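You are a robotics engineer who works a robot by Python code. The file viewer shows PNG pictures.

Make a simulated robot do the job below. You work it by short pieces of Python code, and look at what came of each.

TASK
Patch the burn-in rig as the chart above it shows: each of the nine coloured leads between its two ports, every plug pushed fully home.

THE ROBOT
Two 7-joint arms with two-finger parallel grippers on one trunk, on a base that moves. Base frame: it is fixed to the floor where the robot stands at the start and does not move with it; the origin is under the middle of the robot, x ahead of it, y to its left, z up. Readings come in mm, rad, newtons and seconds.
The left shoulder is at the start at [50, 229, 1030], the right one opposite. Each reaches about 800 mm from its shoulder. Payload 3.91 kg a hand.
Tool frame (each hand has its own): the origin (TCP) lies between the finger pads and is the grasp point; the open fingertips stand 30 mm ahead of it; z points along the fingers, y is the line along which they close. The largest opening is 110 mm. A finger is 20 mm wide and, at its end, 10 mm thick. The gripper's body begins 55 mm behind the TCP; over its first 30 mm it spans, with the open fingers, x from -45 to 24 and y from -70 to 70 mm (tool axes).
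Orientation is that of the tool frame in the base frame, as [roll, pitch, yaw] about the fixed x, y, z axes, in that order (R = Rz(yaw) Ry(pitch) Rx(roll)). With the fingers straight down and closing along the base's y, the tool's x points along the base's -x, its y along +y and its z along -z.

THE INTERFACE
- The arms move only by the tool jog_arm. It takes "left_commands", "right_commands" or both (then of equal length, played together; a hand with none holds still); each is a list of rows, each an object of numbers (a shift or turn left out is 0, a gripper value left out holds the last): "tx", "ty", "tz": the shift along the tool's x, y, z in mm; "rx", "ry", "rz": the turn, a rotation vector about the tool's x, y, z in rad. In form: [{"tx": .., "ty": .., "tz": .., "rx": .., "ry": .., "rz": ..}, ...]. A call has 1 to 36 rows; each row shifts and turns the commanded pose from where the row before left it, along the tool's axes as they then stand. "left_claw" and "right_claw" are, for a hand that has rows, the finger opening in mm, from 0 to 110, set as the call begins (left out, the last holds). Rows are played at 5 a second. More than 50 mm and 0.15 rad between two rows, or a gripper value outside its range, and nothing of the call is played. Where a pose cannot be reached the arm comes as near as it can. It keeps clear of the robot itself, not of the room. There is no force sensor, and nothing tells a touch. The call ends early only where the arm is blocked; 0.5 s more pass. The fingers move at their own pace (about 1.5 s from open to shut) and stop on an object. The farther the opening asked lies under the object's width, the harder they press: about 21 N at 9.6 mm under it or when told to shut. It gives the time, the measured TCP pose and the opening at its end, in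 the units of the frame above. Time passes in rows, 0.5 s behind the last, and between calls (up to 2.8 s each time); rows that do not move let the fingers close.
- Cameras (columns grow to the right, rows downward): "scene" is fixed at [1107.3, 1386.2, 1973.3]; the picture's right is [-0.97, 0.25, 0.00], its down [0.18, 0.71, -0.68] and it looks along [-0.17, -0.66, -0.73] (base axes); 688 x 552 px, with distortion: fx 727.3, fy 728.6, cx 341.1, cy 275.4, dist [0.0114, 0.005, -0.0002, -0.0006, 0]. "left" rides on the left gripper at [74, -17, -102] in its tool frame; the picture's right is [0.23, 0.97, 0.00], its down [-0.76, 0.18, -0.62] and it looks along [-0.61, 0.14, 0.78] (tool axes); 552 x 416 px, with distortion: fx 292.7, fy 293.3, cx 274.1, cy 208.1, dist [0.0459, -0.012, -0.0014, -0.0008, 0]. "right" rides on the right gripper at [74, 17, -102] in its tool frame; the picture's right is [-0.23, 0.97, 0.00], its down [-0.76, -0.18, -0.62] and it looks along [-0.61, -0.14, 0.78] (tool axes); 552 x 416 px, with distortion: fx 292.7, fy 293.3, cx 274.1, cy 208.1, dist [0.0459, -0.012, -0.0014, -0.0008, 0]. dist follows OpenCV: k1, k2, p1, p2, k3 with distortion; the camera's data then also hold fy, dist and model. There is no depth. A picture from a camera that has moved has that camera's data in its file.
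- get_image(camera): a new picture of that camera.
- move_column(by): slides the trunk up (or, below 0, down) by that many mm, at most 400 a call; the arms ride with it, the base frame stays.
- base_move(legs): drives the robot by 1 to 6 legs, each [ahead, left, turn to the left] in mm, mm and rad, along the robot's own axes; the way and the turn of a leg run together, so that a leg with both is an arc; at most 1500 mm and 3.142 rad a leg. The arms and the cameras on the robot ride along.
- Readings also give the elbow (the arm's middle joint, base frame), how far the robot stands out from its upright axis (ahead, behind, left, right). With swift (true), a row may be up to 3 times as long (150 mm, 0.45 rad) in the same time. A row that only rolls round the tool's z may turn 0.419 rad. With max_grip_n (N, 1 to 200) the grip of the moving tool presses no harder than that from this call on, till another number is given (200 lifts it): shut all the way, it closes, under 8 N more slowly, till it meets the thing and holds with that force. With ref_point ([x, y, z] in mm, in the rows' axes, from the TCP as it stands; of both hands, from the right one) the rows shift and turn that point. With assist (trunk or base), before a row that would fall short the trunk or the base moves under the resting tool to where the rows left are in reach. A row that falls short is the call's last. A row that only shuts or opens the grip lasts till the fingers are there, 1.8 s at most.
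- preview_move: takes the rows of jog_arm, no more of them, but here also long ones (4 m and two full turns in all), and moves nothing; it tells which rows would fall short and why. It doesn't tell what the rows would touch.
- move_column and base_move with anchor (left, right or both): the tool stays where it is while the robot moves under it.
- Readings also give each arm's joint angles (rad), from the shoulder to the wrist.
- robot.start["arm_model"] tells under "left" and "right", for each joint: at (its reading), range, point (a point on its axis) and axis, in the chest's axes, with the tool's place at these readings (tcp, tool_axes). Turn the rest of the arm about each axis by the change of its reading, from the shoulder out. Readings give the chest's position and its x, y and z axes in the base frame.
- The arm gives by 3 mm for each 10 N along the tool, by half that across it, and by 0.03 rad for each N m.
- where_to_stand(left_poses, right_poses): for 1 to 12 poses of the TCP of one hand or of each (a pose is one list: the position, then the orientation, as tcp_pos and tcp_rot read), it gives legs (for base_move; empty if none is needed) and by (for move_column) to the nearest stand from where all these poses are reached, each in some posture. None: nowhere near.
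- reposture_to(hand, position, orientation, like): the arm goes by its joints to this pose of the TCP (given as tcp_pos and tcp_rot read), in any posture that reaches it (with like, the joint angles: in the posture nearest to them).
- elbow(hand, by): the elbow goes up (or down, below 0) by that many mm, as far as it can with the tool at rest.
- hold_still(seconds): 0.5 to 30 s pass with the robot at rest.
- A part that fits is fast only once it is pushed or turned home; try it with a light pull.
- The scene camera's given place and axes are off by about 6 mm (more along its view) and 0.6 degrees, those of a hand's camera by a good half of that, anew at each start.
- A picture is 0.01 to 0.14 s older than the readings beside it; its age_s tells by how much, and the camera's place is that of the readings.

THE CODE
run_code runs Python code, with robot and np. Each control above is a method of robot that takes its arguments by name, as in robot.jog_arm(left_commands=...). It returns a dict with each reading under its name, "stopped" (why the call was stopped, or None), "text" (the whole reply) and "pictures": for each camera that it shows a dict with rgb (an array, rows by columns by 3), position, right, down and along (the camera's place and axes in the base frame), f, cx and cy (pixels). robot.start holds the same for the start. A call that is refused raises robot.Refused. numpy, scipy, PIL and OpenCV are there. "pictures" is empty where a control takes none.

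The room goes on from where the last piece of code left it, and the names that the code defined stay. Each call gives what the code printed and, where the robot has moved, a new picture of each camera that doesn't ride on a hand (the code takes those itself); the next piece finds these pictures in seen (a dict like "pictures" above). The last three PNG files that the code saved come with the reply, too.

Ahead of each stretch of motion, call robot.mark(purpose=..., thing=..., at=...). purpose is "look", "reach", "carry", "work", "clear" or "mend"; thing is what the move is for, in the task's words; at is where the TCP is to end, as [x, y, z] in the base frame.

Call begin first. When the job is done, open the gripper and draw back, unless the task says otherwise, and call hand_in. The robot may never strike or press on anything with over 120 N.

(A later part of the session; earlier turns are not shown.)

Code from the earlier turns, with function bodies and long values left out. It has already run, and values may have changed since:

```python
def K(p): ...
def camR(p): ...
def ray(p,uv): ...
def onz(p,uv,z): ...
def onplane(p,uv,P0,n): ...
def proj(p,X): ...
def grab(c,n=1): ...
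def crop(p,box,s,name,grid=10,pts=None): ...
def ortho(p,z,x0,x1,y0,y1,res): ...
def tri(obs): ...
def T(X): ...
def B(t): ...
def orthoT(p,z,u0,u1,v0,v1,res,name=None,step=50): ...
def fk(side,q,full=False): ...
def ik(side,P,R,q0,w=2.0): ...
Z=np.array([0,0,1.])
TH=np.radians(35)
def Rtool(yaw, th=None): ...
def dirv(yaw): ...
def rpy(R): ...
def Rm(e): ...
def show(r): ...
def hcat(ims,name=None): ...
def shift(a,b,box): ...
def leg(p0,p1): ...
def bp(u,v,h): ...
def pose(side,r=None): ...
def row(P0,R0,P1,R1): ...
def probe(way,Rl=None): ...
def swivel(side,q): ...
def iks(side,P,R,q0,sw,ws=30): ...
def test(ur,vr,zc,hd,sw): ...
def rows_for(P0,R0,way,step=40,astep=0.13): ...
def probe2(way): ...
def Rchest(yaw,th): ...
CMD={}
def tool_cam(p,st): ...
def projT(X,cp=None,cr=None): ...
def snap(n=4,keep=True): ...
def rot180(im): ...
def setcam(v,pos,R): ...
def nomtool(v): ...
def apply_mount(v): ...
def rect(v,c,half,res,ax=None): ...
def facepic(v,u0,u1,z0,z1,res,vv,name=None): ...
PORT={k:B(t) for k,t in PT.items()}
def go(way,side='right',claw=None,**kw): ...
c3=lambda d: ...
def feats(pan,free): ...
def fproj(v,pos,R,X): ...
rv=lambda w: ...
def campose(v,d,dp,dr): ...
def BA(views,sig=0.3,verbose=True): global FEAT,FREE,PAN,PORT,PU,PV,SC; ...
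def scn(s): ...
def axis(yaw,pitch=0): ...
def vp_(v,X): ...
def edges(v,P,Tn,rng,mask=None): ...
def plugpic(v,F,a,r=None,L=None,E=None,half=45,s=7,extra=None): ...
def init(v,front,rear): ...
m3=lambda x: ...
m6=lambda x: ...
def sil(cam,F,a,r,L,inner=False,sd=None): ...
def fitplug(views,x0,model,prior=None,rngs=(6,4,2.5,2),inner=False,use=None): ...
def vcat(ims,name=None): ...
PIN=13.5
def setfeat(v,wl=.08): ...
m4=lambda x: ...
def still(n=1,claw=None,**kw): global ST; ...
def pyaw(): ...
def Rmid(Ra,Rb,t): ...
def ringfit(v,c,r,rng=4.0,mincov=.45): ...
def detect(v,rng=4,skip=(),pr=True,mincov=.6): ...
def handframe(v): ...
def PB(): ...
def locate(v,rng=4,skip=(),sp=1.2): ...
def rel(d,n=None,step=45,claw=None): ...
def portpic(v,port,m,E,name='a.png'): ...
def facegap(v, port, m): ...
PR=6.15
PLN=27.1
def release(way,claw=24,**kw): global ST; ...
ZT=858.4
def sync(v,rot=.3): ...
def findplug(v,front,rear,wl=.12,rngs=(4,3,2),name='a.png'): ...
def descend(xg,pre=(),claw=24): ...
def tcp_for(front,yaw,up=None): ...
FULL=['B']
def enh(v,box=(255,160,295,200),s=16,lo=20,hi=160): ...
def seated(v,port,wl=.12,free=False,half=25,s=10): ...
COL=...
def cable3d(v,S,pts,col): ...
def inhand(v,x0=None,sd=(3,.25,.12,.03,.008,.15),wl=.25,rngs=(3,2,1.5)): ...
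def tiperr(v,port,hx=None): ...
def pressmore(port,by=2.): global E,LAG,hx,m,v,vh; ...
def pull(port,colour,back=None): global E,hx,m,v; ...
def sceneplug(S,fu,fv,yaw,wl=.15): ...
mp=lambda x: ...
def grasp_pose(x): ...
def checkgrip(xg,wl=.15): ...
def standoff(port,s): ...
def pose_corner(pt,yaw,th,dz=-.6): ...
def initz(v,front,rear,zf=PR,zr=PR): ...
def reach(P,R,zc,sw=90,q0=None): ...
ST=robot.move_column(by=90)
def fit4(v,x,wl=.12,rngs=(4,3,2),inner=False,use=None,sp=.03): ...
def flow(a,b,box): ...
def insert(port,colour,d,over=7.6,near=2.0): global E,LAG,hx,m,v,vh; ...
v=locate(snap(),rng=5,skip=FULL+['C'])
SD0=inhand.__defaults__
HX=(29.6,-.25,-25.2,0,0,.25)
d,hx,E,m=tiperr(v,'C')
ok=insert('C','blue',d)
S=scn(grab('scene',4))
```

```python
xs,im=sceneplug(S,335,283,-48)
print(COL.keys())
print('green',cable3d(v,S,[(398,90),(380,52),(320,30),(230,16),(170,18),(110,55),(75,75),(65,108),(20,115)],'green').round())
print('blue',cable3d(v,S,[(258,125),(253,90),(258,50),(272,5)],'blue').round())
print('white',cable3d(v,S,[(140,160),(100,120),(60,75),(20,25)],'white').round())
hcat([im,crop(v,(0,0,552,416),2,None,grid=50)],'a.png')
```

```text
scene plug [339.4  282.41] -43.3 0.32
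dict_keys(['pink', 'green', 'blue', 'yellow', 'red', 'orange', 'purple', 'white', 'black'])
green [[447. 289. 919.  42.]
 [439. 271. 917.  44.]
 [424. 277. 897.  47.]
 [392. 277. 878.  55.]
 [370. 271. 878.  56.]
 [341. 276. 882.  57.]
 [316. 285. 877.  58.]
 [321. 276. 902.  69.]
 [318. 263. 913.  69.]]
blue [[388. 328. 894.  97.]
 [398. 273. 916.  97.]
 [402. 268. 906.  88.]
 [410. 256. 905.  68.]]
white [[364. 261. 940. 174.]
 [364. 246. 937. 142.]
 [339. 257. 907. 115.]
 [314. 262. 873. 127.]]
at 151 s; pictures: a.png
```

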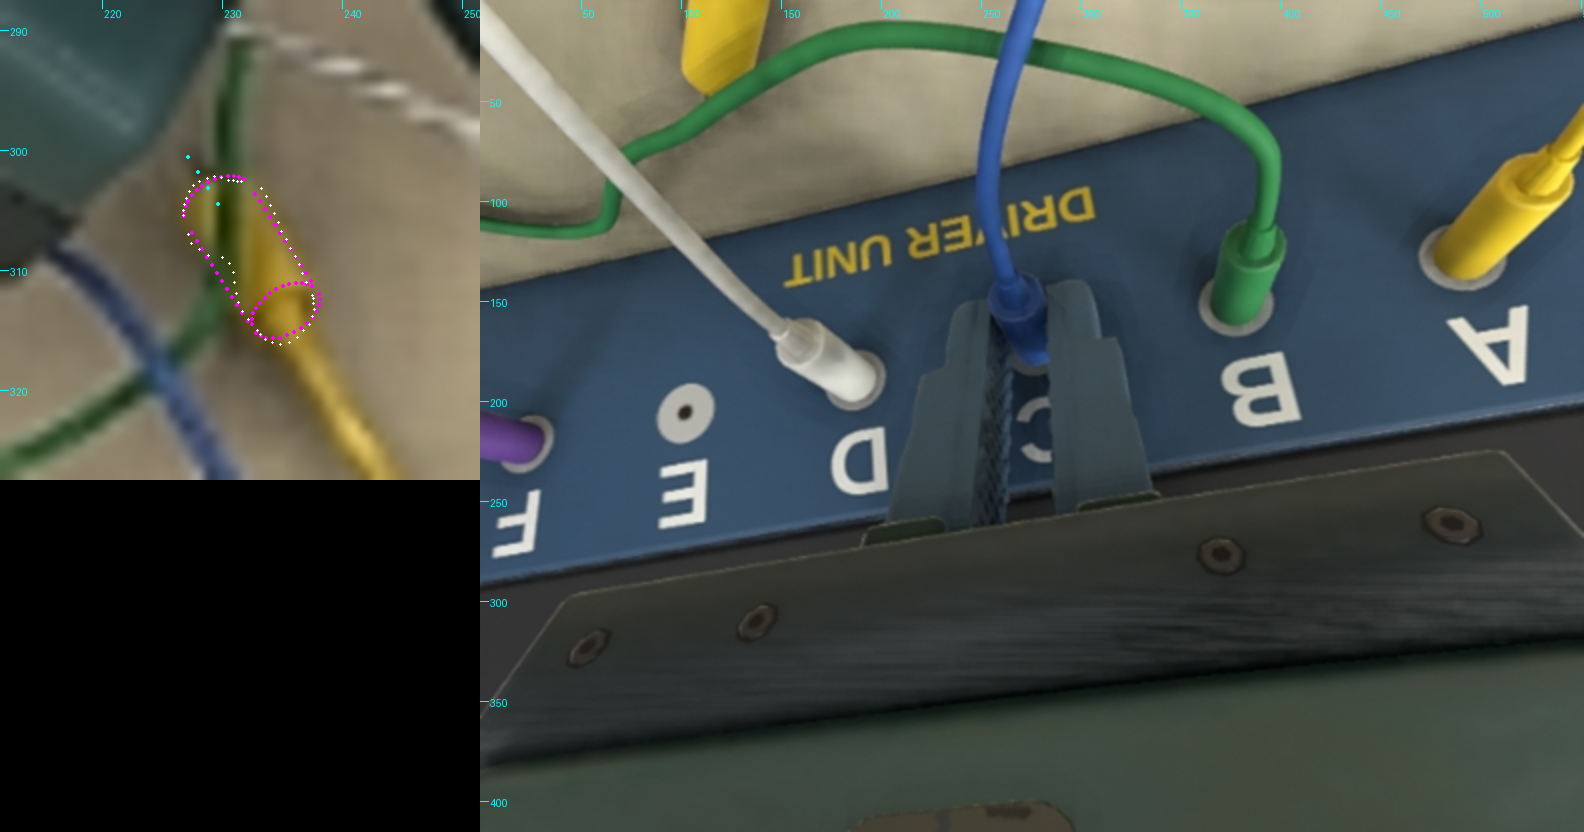

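```python
x=np.array([338.5,283,np.radians(-44),0]);Pg,Rg,hz=grasp_pose(x);P,R=CMD['right']
Ph=Pg-40*dirv(x[2])+8*Z;print(T(Ph),reach(Ph,Rg,ST['chest position'][2]))
robot.mark(purpose="reach",thing="yellow plug",at=list(Ph))
release([(P-36*R[:,2]+2*PV,R,18),(B([382,236,972]),Rmid(R,Rg,.9)),(B([383,228,935]),Rg),(Ph,Rg,20)])
v=locate(snap(),skip=FULL);sync(v)
x,E=fit4(v,x,wl=.15)
hcat([crop(v,(0,0,552,416),2,None,grid=0),plugpic(v,*mp(x),E=E[0],half=43,s=7)],'a.png')
```

```text
[387.54 232.21 896.86] (np.float64(0.0), array([ 0.81,  1.07, -1.34,  1.86,  0.53, -1.51,  2.04]), 397, array([ 211.,   26., 1155.]))
t 154.5 tcp [385.62 231.9  897.8 ] err [-1.92 -0.32  0.94] w 23.8 q [1.299, 1.065, -1.944, 1.868, 0.679, -1.374, 2.232]
no marks
sync [-1.3  -1.8   1.32] [ 0.24 -0.06  0.12]
plug [335.1  283.63] [-45.71   0.41] 0.1
at 155 s; pictures: scene, a.png
```

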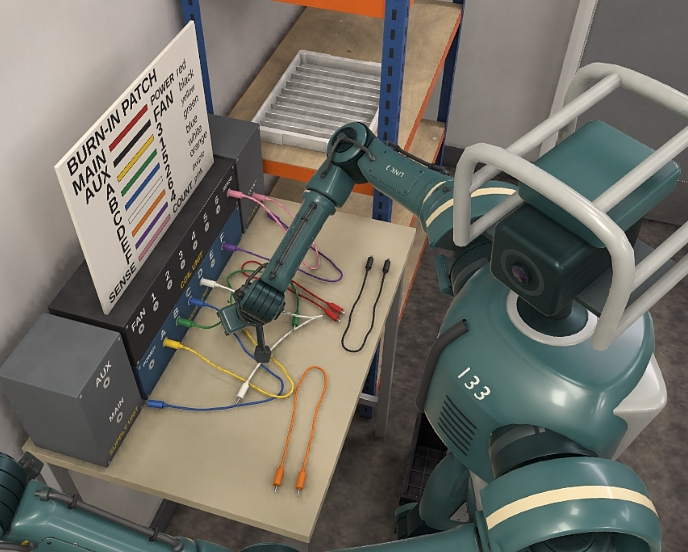

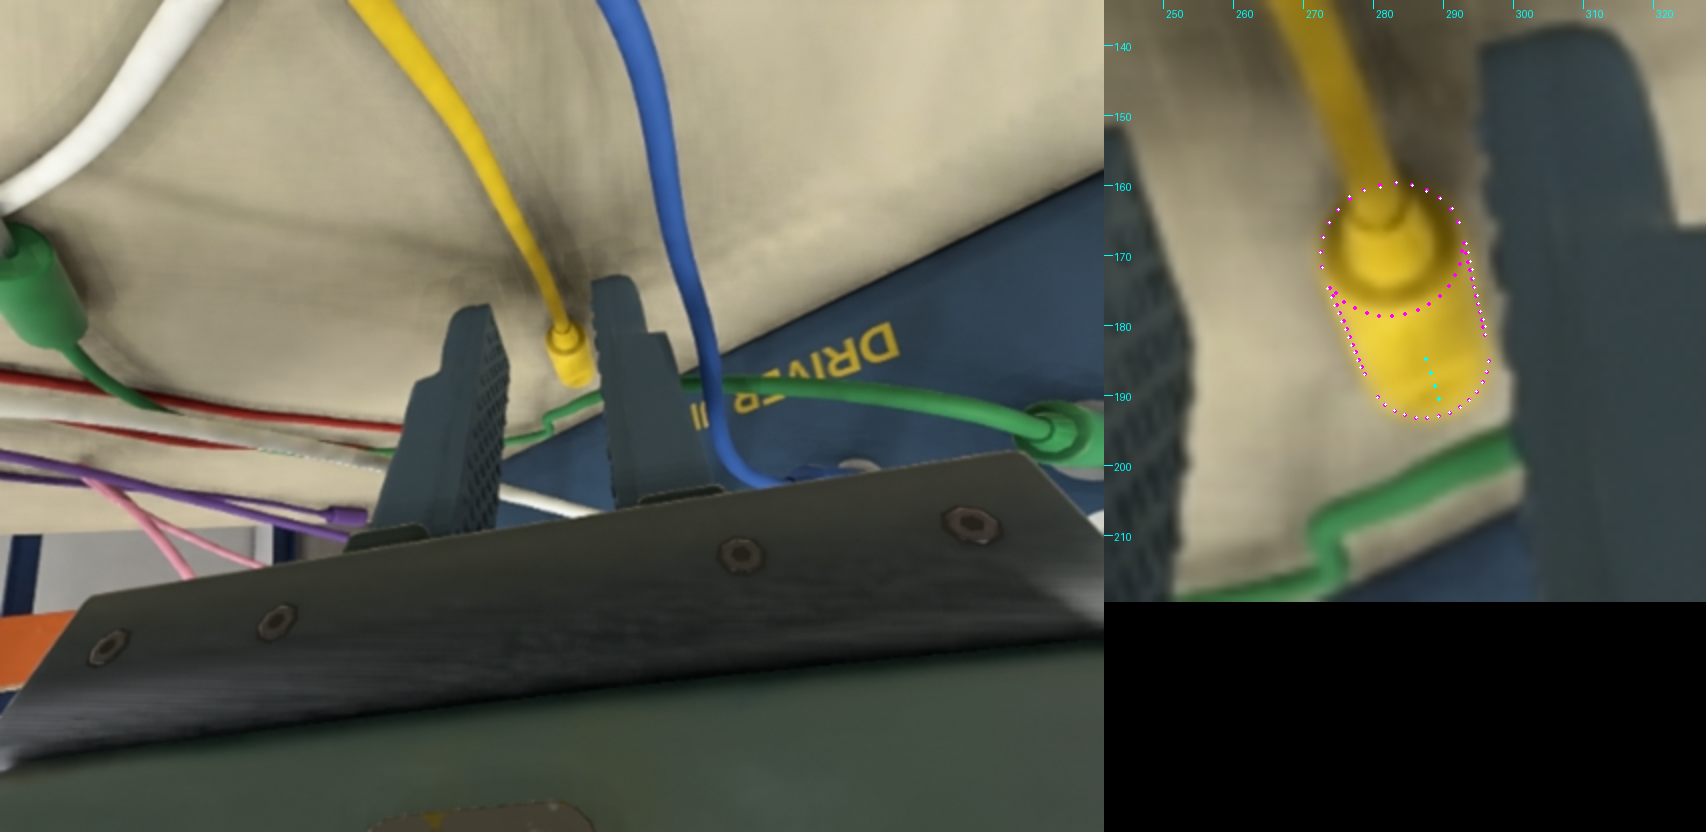

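```python
x[:2]=[335.8,283.2];x[3]=0.;Pg,Rg,hz=grasp_pose(x)
robot.mark(purpose="reach",thing="yellow plug",at=list(Pg))
go([(Pg-24*dirv(x[2])+3*Z,Rg,18),(Pg,Rg,12)])
v,x,im=checkgrip(x);im.save('a.png')
HX=(30,0,-25.2,0,0,.25);xx,e,E,m=inhand(v,None,sd=(3,3,.12,.03,.03,.15),wl=.15);print(xx[:3],np.degrees(xx[3:5]),xx[5],e)
```

```text
t 156.1 tcp [358.59 261.72 890.6 ] err [ 0.89 -0.11  1.74] rot err [ 0.03 -0.17  0.08] w 23.8 q [1.285, 1.077, -1.923, 1.738, 0.698, -1.286, 2.161]
no marks
plug [335.95 283.94] [-45.32   1.56] 0.18
in hand [ 30.84  -0.31 -25.13] yaw,pitch [0.41 1.37] tcp z 890.3 cmd 888.9
[ 30.46  -0.33 -25.2 ] [0.18 0.32] 0.2277547517388203 0.07803414918973979
at 156 s; pictures: scene, a.png
```

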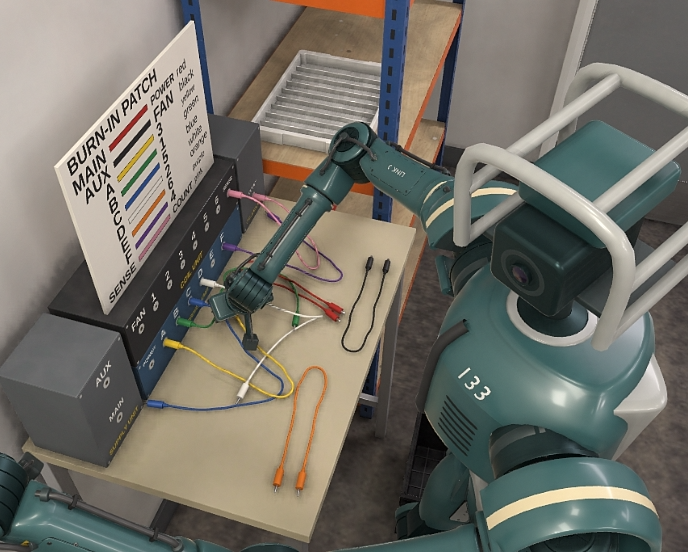

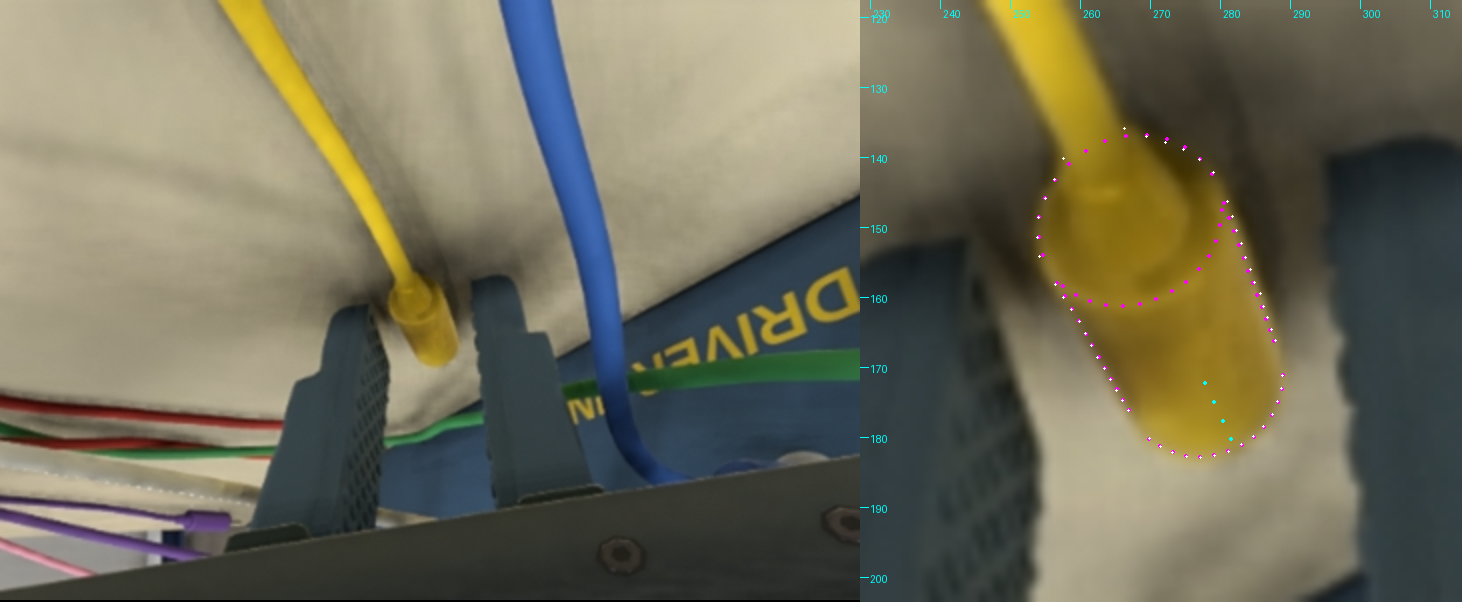

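```python
still(1,claw=0)
assert 10.5<ST['right_width']<13
HX=(30.4,-.25,-25.15,0,0,.25)
Ri=Rtool(pyaw());Pi=standoff('p3',10);P,R=CMD['right']
robot.mark(purpose="carry",thing="yellow plug to port 3",at=list(Pi))
go([(B([383,235,896]),R,22),(B([384,224,935]),Rmid(R,Ri,.35),30),(B([388,240,1005]),Rmid(R,Ri,.85)),(Pi-22*PV,Ri,35),(Pi,Ri,12)])
v=locate(snap(),rng=5,skip=FULL+['p3']);d,hx,E,m=tiperr(v,'p3');portpic(v,'p3',m,E)
S=scn(grab('scene',4)); orthoT(S,ZT+4,-30,780,-40,380,0.55,'b.png')
```

```text
t 156.6 w 11.9 None
t 159.8 tcp [ 392.5   283.92 1045.  ] err [-0.94 -0.17  1.01] rot err [-0.01  0.13 -0.03] w 11.8 q [1.602, 1.375, -1.829, 2.012, 0.901, -1.082, 1.206]
marks ['E', 'p1', 'p2', 'p4', 'p5', 'p6'] rms 0.05 d [ 0.22  0.75 -1.06] [0.11 0.01 0.06]
in hand [ 29.47  -0.19 -25.15] [0.49 0.  ] 0.24 0.11 | tip-port [ -0.54 -10.31  -0.43] axis deg [-0.08  0.41]
at 160 s; pictures: scene, a.png, b.png
```

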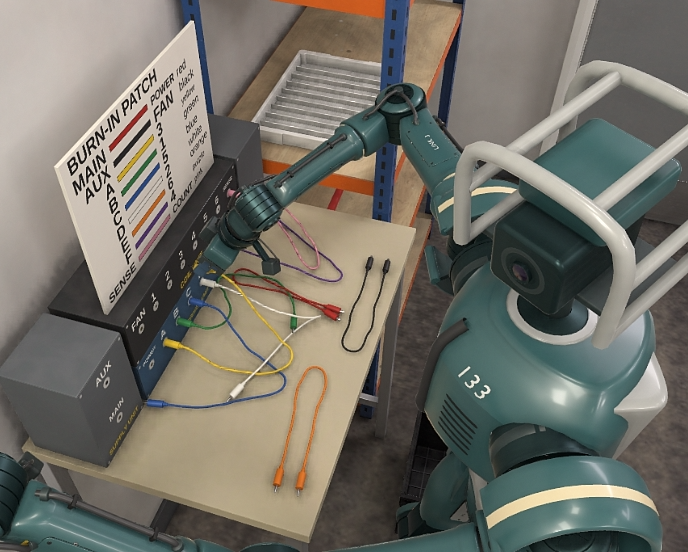

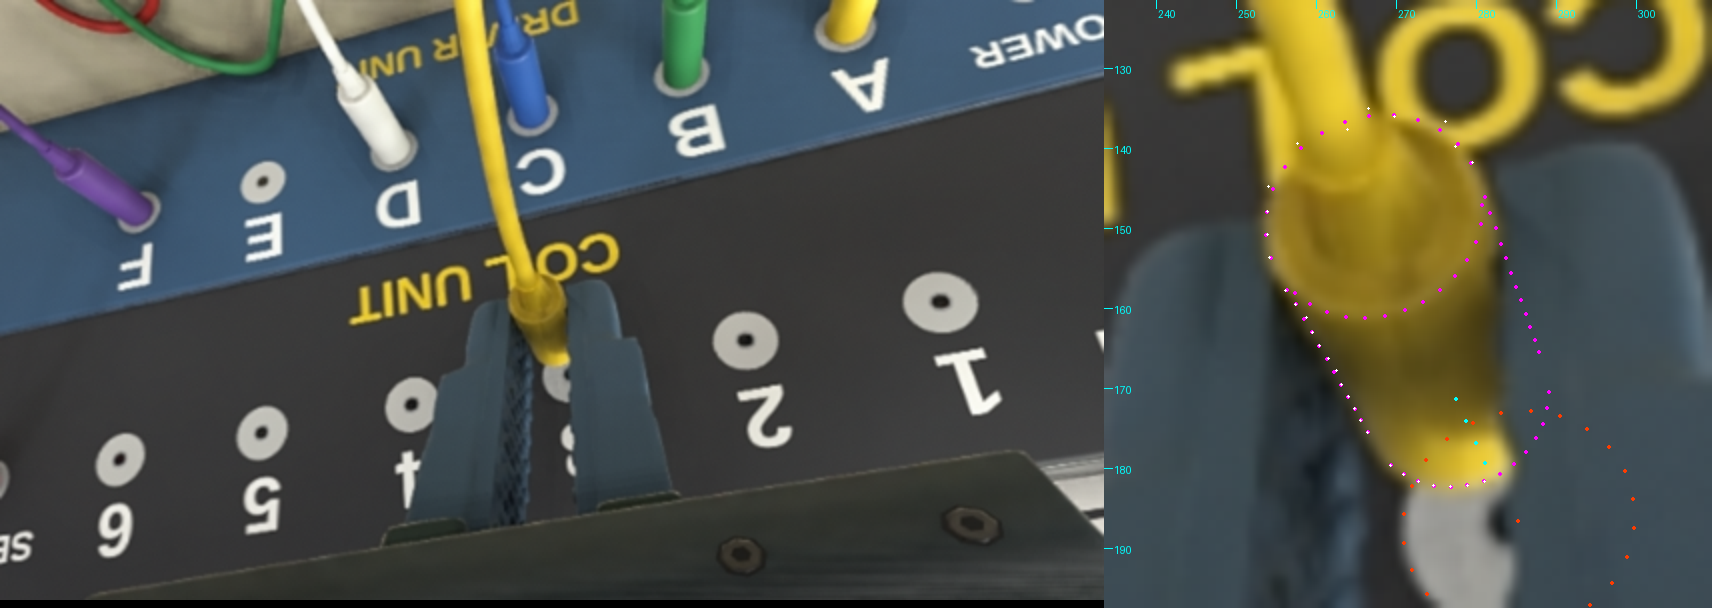

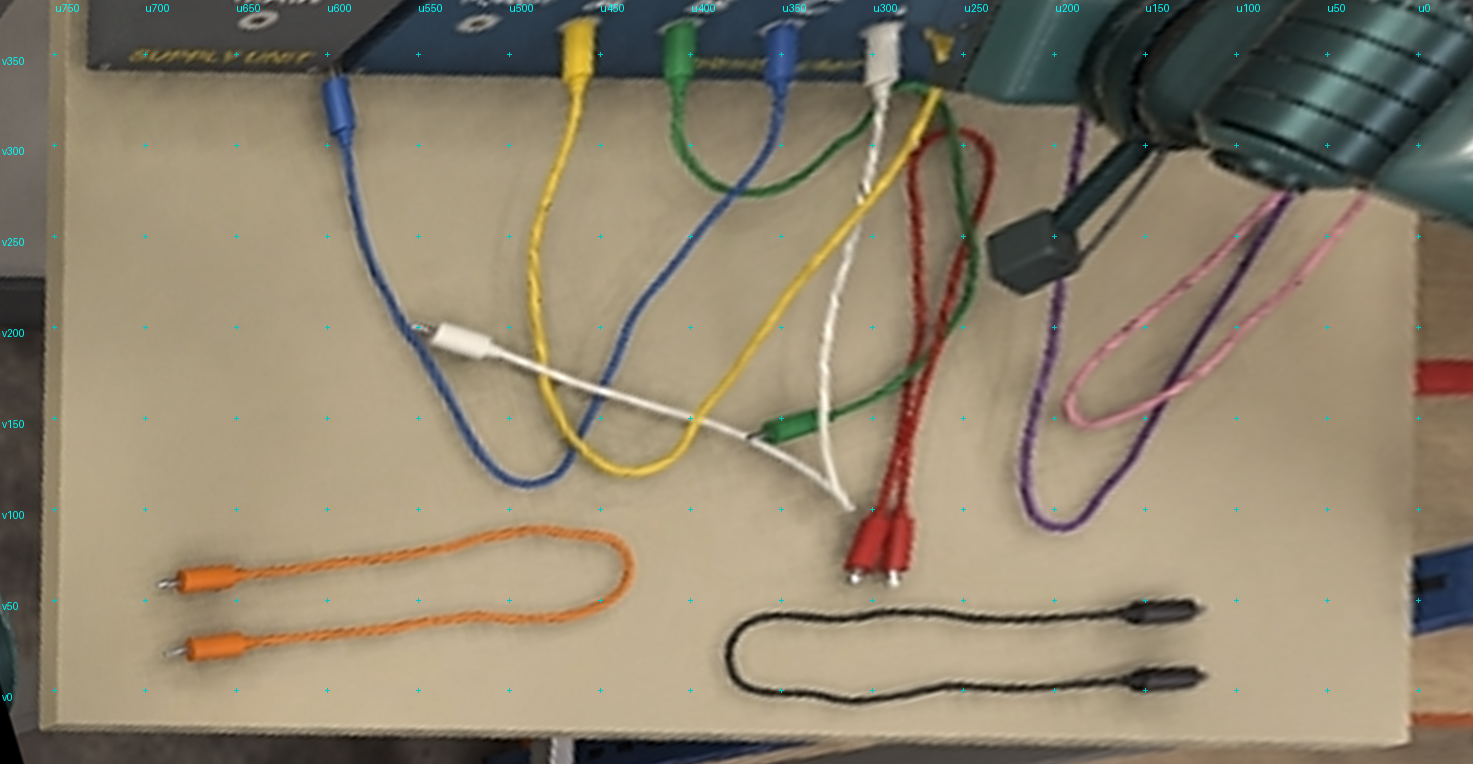

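```python
ok=insert('p3','yellow',d);print(ok)
if ok: print(pull('p3','yellow'),FULL)
S=scn(grab('scene',4)); orthoT(S,ZT+4,-30,780,-40,380,0.55,'b.png')
```

```text
t 161.0 tcp [ 393.19  299.66 1044.6 ] err [-0.45 -0.75  0.48] rot err [-0.02  0.28 -0.21] w 11.8 q [1.599, 1.34, -1.819, 1.95, 0.925, -1.07, 1.18]
marks ['E', 'p1', 'p2', 'p4', 'p5', 'p6'] rms 0.07 d [ 0.03 -0.79 -0.05] [0.05 0.04 0.1 ]
in hand [ 29.66  -0.17 -25.15] [0.45 0.03] 0.26 0.08 | tip-port [ 0.18  4.57 -0.36] axis deg [-0.16  0.26]
t 162.1 tcp [ 392.45  308.07 1044.1 ] err [-0.96 -7.44 -0.02] rot err [0.29 0.69 0.05] w 11.8 q [1.595, 1.314, -1.812, 1.895, 0.958, -1.058, 1.143]
marks ['E', 'p1', 'p2', 'p4', 'p5', 'p6'] rms 0.08 d [0.83 0.42 0.43] [ 0.09 -0.05  0.11]
in hand [ 29.54  -0.17 -25.15] [1.32 0.01] 0.26 0.09 | tip-port [ 0.04 14.16 -0.17] axis deg [-0.05  0.54]
gap -0.02 side 0.13 range bias -0.72
lag 6.9
True
in hand [ 29.55  -0.18 -25.15] [1.34 0.02] 0.26 0.1 | tip-port [ 0.04 14.17 -0.16] axis deg [-0.05  0.56]
t 162.6 tcp [ 392.38  307.76 1043.7 ] err [-1.16  0.99 -0.42] rot err [-0.09  0.18 -0.04] w 11.8 q [1.592, 1.325, -1.808, 1.915, 0.935, -1.059, 1.161]
marks ['E', 'p1', 'p2', 'p4', 'p5', 'p6'] rms 0.08 d [-0.03  0.34 -0.66] [0.09 0.1  0.1 ]
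in hand [ 29.54  -0.18 -25.15] [1.37 0.03] 0.26 0.08 | tip-port [ 0.03 14.15 -0.08] axis deg [-0.02  1.17]
plug moved -0.02 cmd-actual [ 0.17 -2.43  0.81]
True ['B', 'COUNT', 'F', 'SENSE', 'D', 'A', 'C', 'p3']
at 163 s; pictures: scene, a.png, b.png
```

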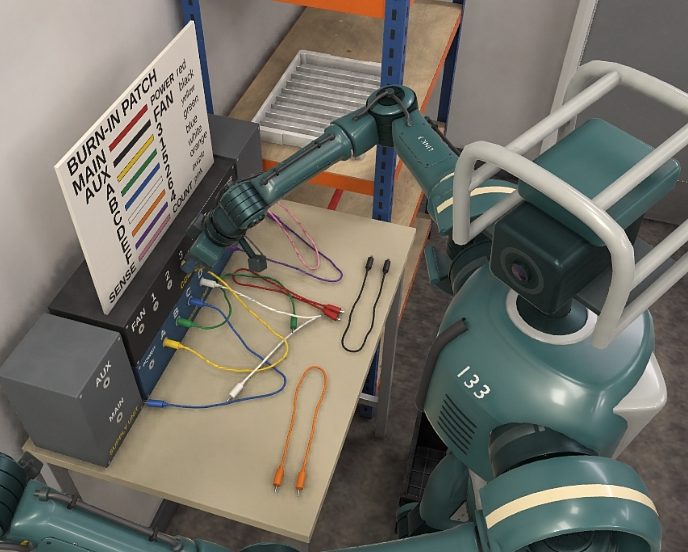

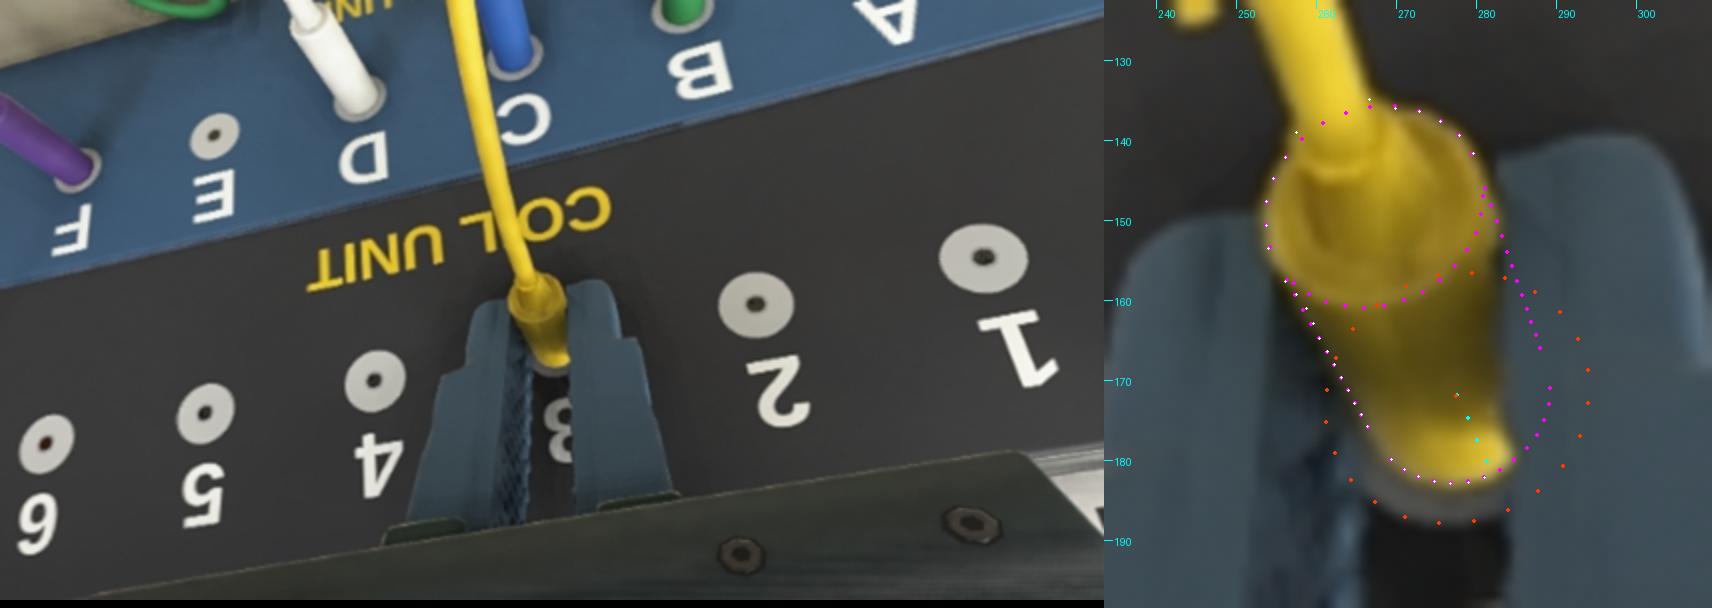

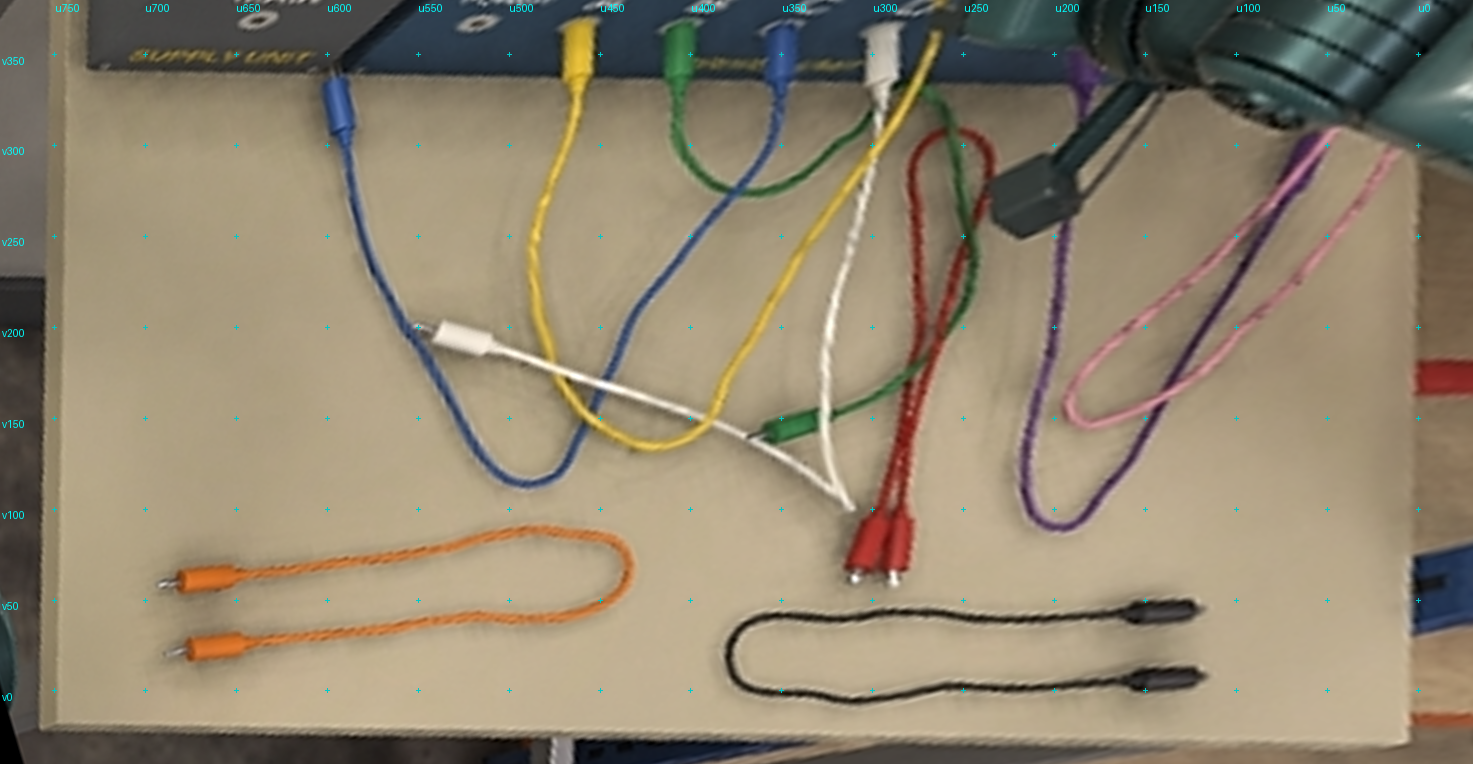

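```python
P,R=CMD['right'];Rg=Rtool(np.radians(70));Ph=B([505,172,985])
print(reach(Ph,Rg,ST['chest position'][2]),reach(B([530,175,910]),Rg,ST['chest position'][2]))
robot.mark(purpose="reach",thing="white plug",at=list(Ph))
release([(P-36*R[:,2]+2*PV,R,18),(B([455,235,1060]),Rmid(R,Rg,.5)),(Ph,Rg)])
v=locate(snap(),skip=FULL);sync(v)
S=scn(grab('scene',4))
hcat([crop(v,(0,0,552,416),2,None,grid=50),crop(S,(190,340,290,440),8,None,grid=10)],'a.png')
```

```text
(np.float64(0.0), array([ 0.57,  1.34, -0.9 ,  2.11,  1.36, -0.8 , -0.22]), 337, array([ 155.,  -25., 1199.])) (np.float64(0.0), array([ 0.61,  1.19, -1.12,  1.96,  1.19, -0.67, -0.17]), 373, array([ 181.,   -5., 1161.]))
t 165.9 tcp [505.01 171.45 984.5 ] err [ 0.01 -0.55 -0.5 ] w 23.7 q [1.545, 1.368, -1.988, 2.108, 1.417, -0.592, -0.157]
marks ['POWER', 'supBR', 'coilBL', 'drvTL', 'drvBL'] rms 0.08 d [-1.92  0.21 -0.27] [ 0.    0.01 -0.03]
sync [ 0.59  0.51 -2.2 ] [-0.34 -0.09  0.05]
at 166 s; pictures: scene, a.png
```

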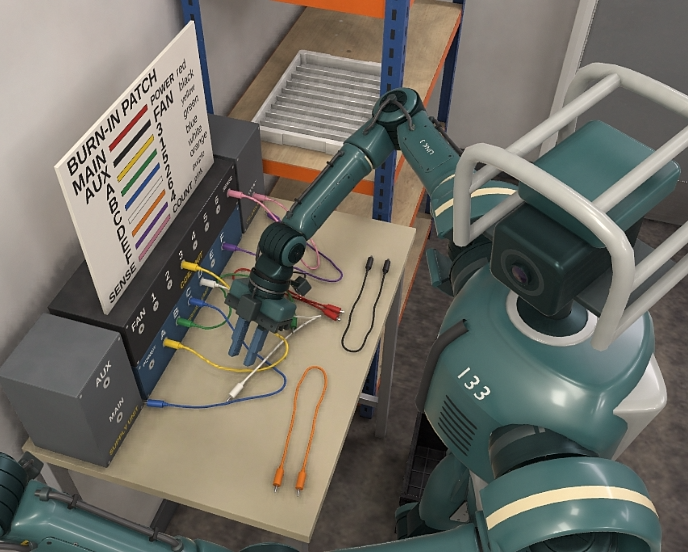

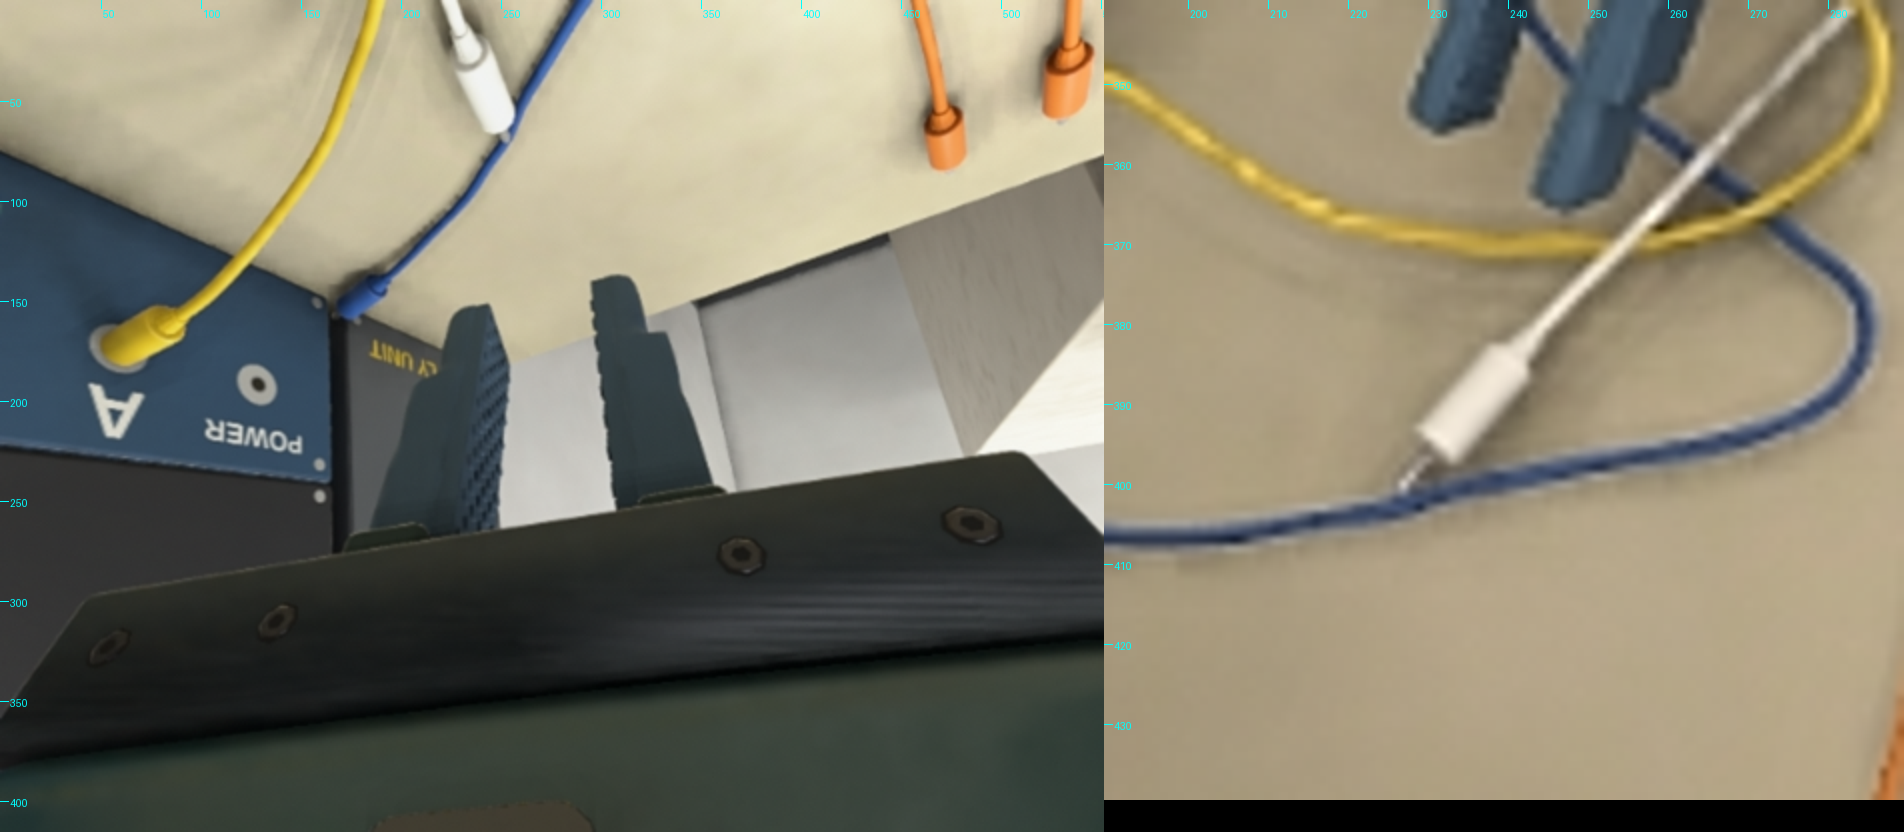

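```python
def tri(va,pa,vb,pb):
    A=np.zeros((3,3));b=np.zeros(3)
    for w,p in ((va,pa),(vb,pb)):
        d=ray(w,p);d=d/np.linalg.norm(d);M=np.eye(3)-np.outer(d,d);A+=M;b+=M@w['position']
    X=np.linalg.solve(A,b);d=ray(va,pa);d=d/np.linalg.norm(d);return X,2*np.linalg.norm(np.cross(X-va['position'],d))
Fa,e1=tri(v,(248,59),S,(230.5,394.5));Ra,e2=tri(v,(234,24),S,(239.5,384))
print(T(Fa),T(Ra),e1,e2,np.linalg.norm(Fa-Ra))
m5=lambda x:(B(x[:3]),axis(x[3],x[4]),PR+.1,PLN)
dd=T(Fa)-T(Ra);x0=np.r_[T(Fa),np.arctan2(dd[0],dd[1]),np.arcsin(dd[2]/np.linalg.norm(dd))]
setfeat(v,1.);setfeat(S,1.)
x5,e,E=fitplug([v,S],x0,m5,rngs=(3,2,1.5));print(x5[:3],np.degrees(x5[3:]),e)
hcat([plugpic(v,*m5(x5),E=E[0],half=40,s=8),plugpic(S,*m5(x5),E=E[1],half=20,s=16)],'a.png')
print(cable3d(v,S,[(186,5),(175,40),(160,80),(130,120),(100,150)],'yellow').round())
xo1,Eo=fit4(v,[682,62,np.radians(95)],wl=.15)
```

```text
[541.39 197.59 867.69] [515.64 189.81 867.64] 0.17201753338129172 1.6268244381287196 26.902846021598684
[541.96 197.54 866.01] [71.87 -5.12] 0.2428985601571981
[[489. 200. 872.  62.]
 [496. 217. 878.  53.]
 [503. 239. 888.  49.]
 [503. 268. 903.  55.]
 [501. 294. 916.  53.]]
plug [682.68  60.  ] [96.54 -1.46] 0.07
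at 166 s; pictures: a.png
```

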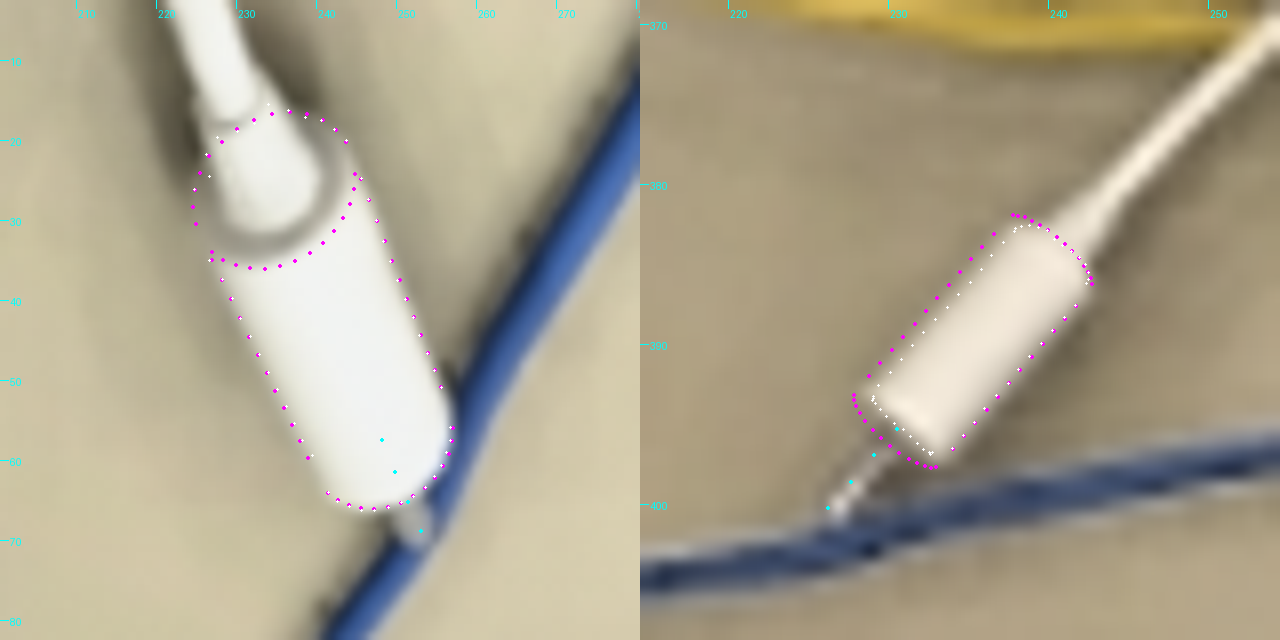

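```python
x,E=fit4(v,[542,197.5,np.radians(72),np.radians(-4)],wl=1.,sp=.1)
x[3]=np.clip(x[3],-.09,-.03)
Pg,Rg,hz=grasp_pose(x);print(T(Pg),hz)
robot.mark(purpose="reach",thing="white plug",at=list(Pg))
go([(Pg-55*Rg[:,2],Rg),(Pg-26*Rg[:,2],Rg,20)])
v=locate(snap(),skip=FULL);sync(v)
x,E=fit4(v,x,wl=1.,sp=.1)
hcat([crop(v,(0,0,552,416),2,None,grid=0),plugpic(v,*mp(x),E=E[0],half=43,s=7)],'a.png')
```

```text
plug [543.49 198.37] [72.15 -3.76] 0.16
[515.9  189.49 889.39] -23.578559343858615
t 167.7 tcp [501.58 184.67 914.2 ] err [-1.49 -0.69  2.58] rot err [ 0.05 -0.02 -0.13] w 23.7 q [1.407, 1.234, -2.019, 1.925, 1.421, -0.494, -0.234]
marks ['POWER', 'drvBL'] rms 0.01 d [-1.43  0.95  0.51] [-0.   -0.01 -0.05]
sync [-1.25 -0.03  2.18] [ 0.06  0.11 -0.31]
plug [544.36 198.9 ] [71.14 -2.68] 0.3
at 168 s; pictures: scene, a.png
```

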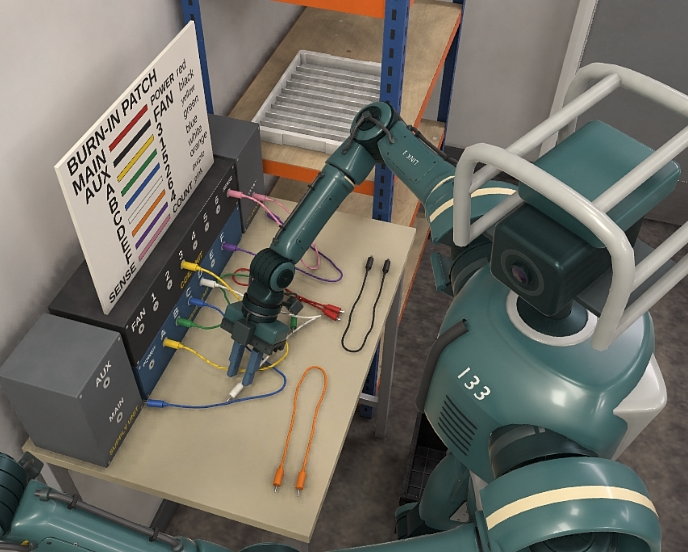

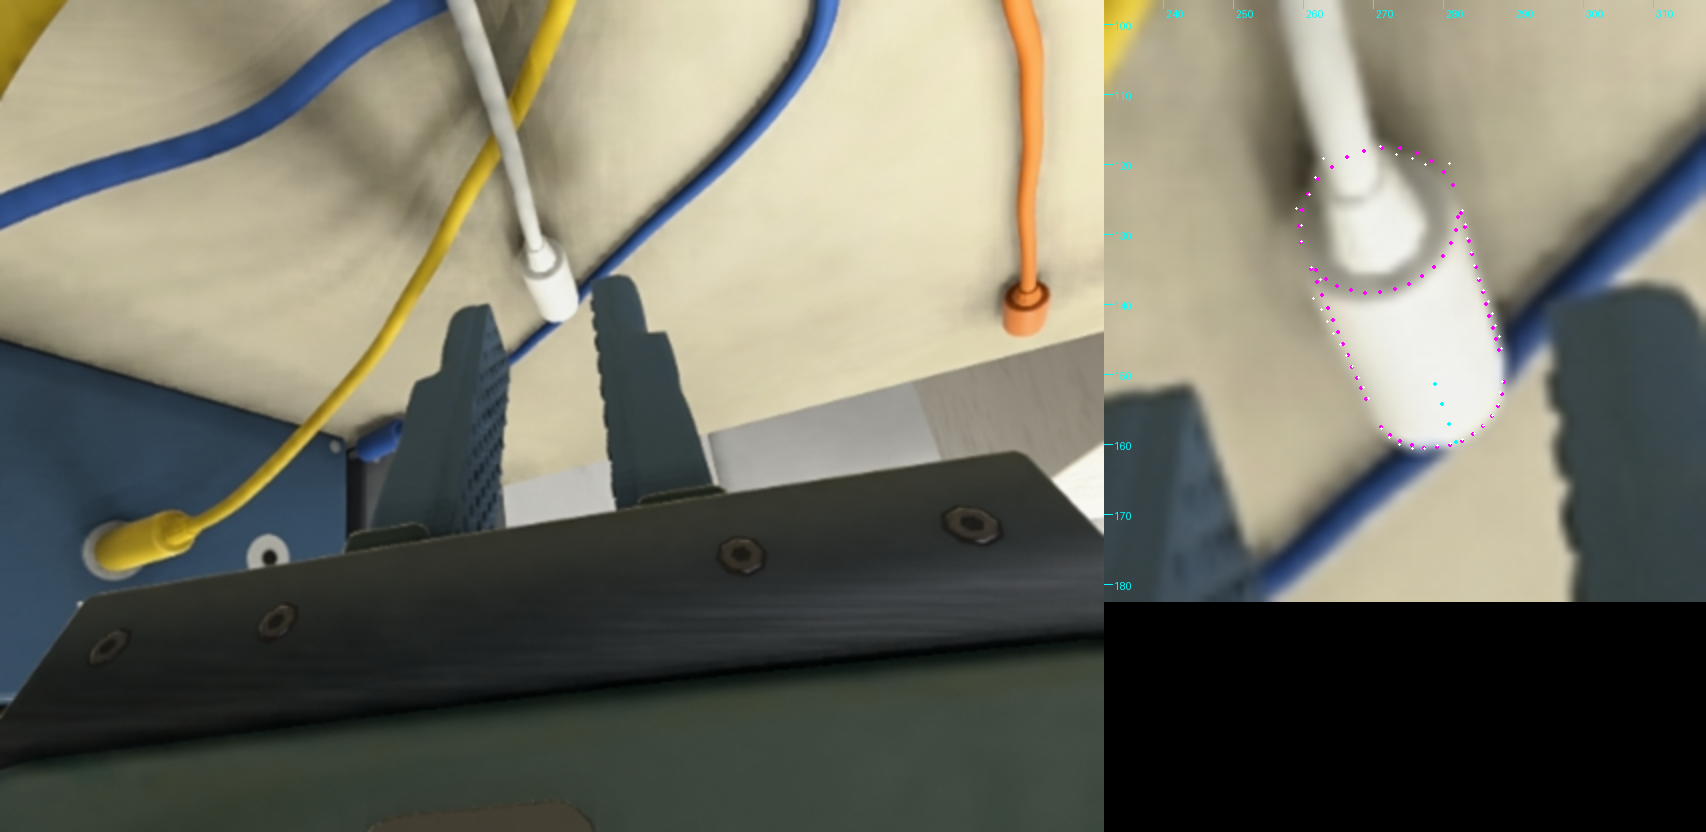

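```python
setfeat(v,1.)
x5,e,E=fitplug([v],x5,m5,prior=lambda y:[(y[2]-866.0)/.02,(y[4]+.07)/.02],rngs=(3,2,1.5));print(x5[:3],np.degrees(x5[3:]),e)
def grasp5(x5,hz=-24.,al=30.4):
    F,a=m5(x5)[:2];R=Rtool(x5[3],TH+x5[4]);up=np.cross(a,np.cross(Z,dirv(x5[3])));return F-al*a-hz*up,R
Pg,Rg=grasp5(x5,-23.8);print(T(Pg),'tip corner z',(Pg+Rg@np.array([10,0,30.]))[2]-ZT)
go([(Pg-10*Rg[:,2],Rg,16),(Pg-.5*Z,Rg,10)])
v=locate(snap(),skip=FULL)
HX=(30.4,0,-24.,0,0,.25);xx,e,E,m=inhand(v,None,sd=(3,3,.5,.05,.03,.15),wl=1.);print(xx[:3],np.degrees(xx[3:5]),xx[5],e,T(v['P']),T(m[0]))
hcat([crop(v,(60,0,490,300),2,None,grid=0),plugpic(v,*m,E=E[0],half=43,s=7)],'a.png')
```

```text
[541.77 197.61 866.  ] [71.77 -5.22] 0.24663241044697337
[515.07 188.82 892.47] tip corner z 3.0617786966289486
t 168.8 tcp [515.   187.85 890.2 ] err [-0.07 -0.97 -1.77] rot err [-0.05 -0.14  0.05] w 23.7 q [1.4, 1.141, -2.066, 1.866, 1.358, -0.461, -0.147]
marks ['drvBL'] rms 0.02 d [-1.08  0.88 -0.06] [-0.01  0.   -0.05]
[ 33.06   0.06 -23.97] [2.6  1.01] 0.021564972968807394 0.3207166613909938 [515.01 189.29 890.87] [544.42 198.57 864.86]
at 169 s; pictures: scene, a.png
```

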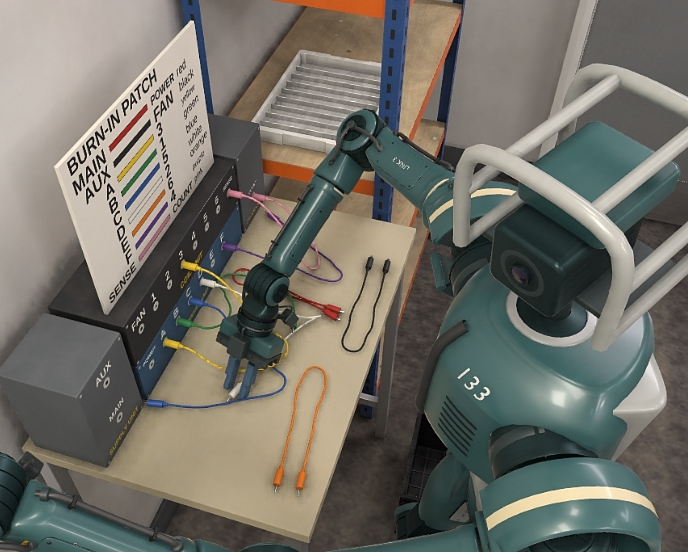

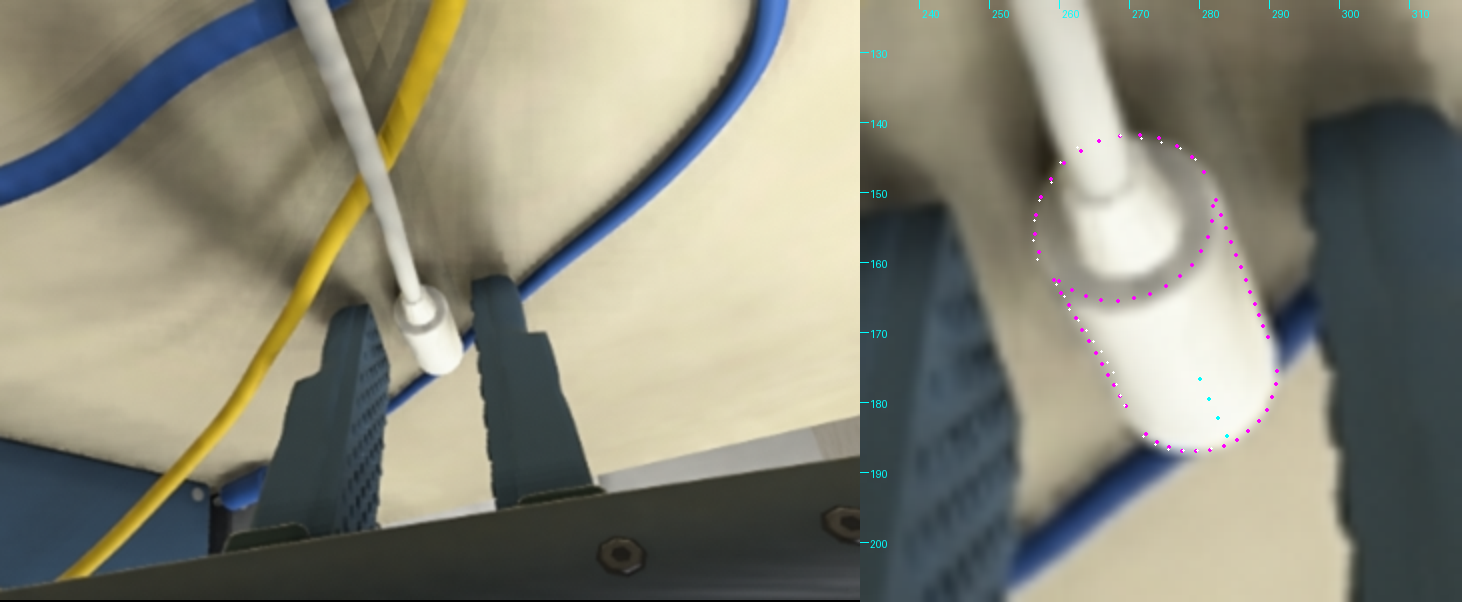

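```python
still(1,claw=0)
v=locate(snap(),skip=FULL)
HX=(31,-.25,-23.1,0,0,.25);xx,e,E,m=inhand(v,None,wl=1.);print(xx[:3],np.degrees(xx[3:5]),xx[5],e,T(v['P']),T(m[0]))
hcat([crop(v,(60,0,490,300),2,None,grid=0),plugpic(v,*m,E=E[0],half=43,s=7)],'a.png')
```

```text
t 169.3 w 12.0 None
marks ['drvBL'] rms 0.02 d [-1.11  0.88 -0.11] [-0.01  0.   -0.05]
[ 31.26  -0.36 -23.09] [ 0.11 -0.11] 0.3079111308465989 0.12216007938051665 [515.14 189.3  890.83] [542.64 198.76 865.07]
at 169 s; pictures: scene, a.png
```

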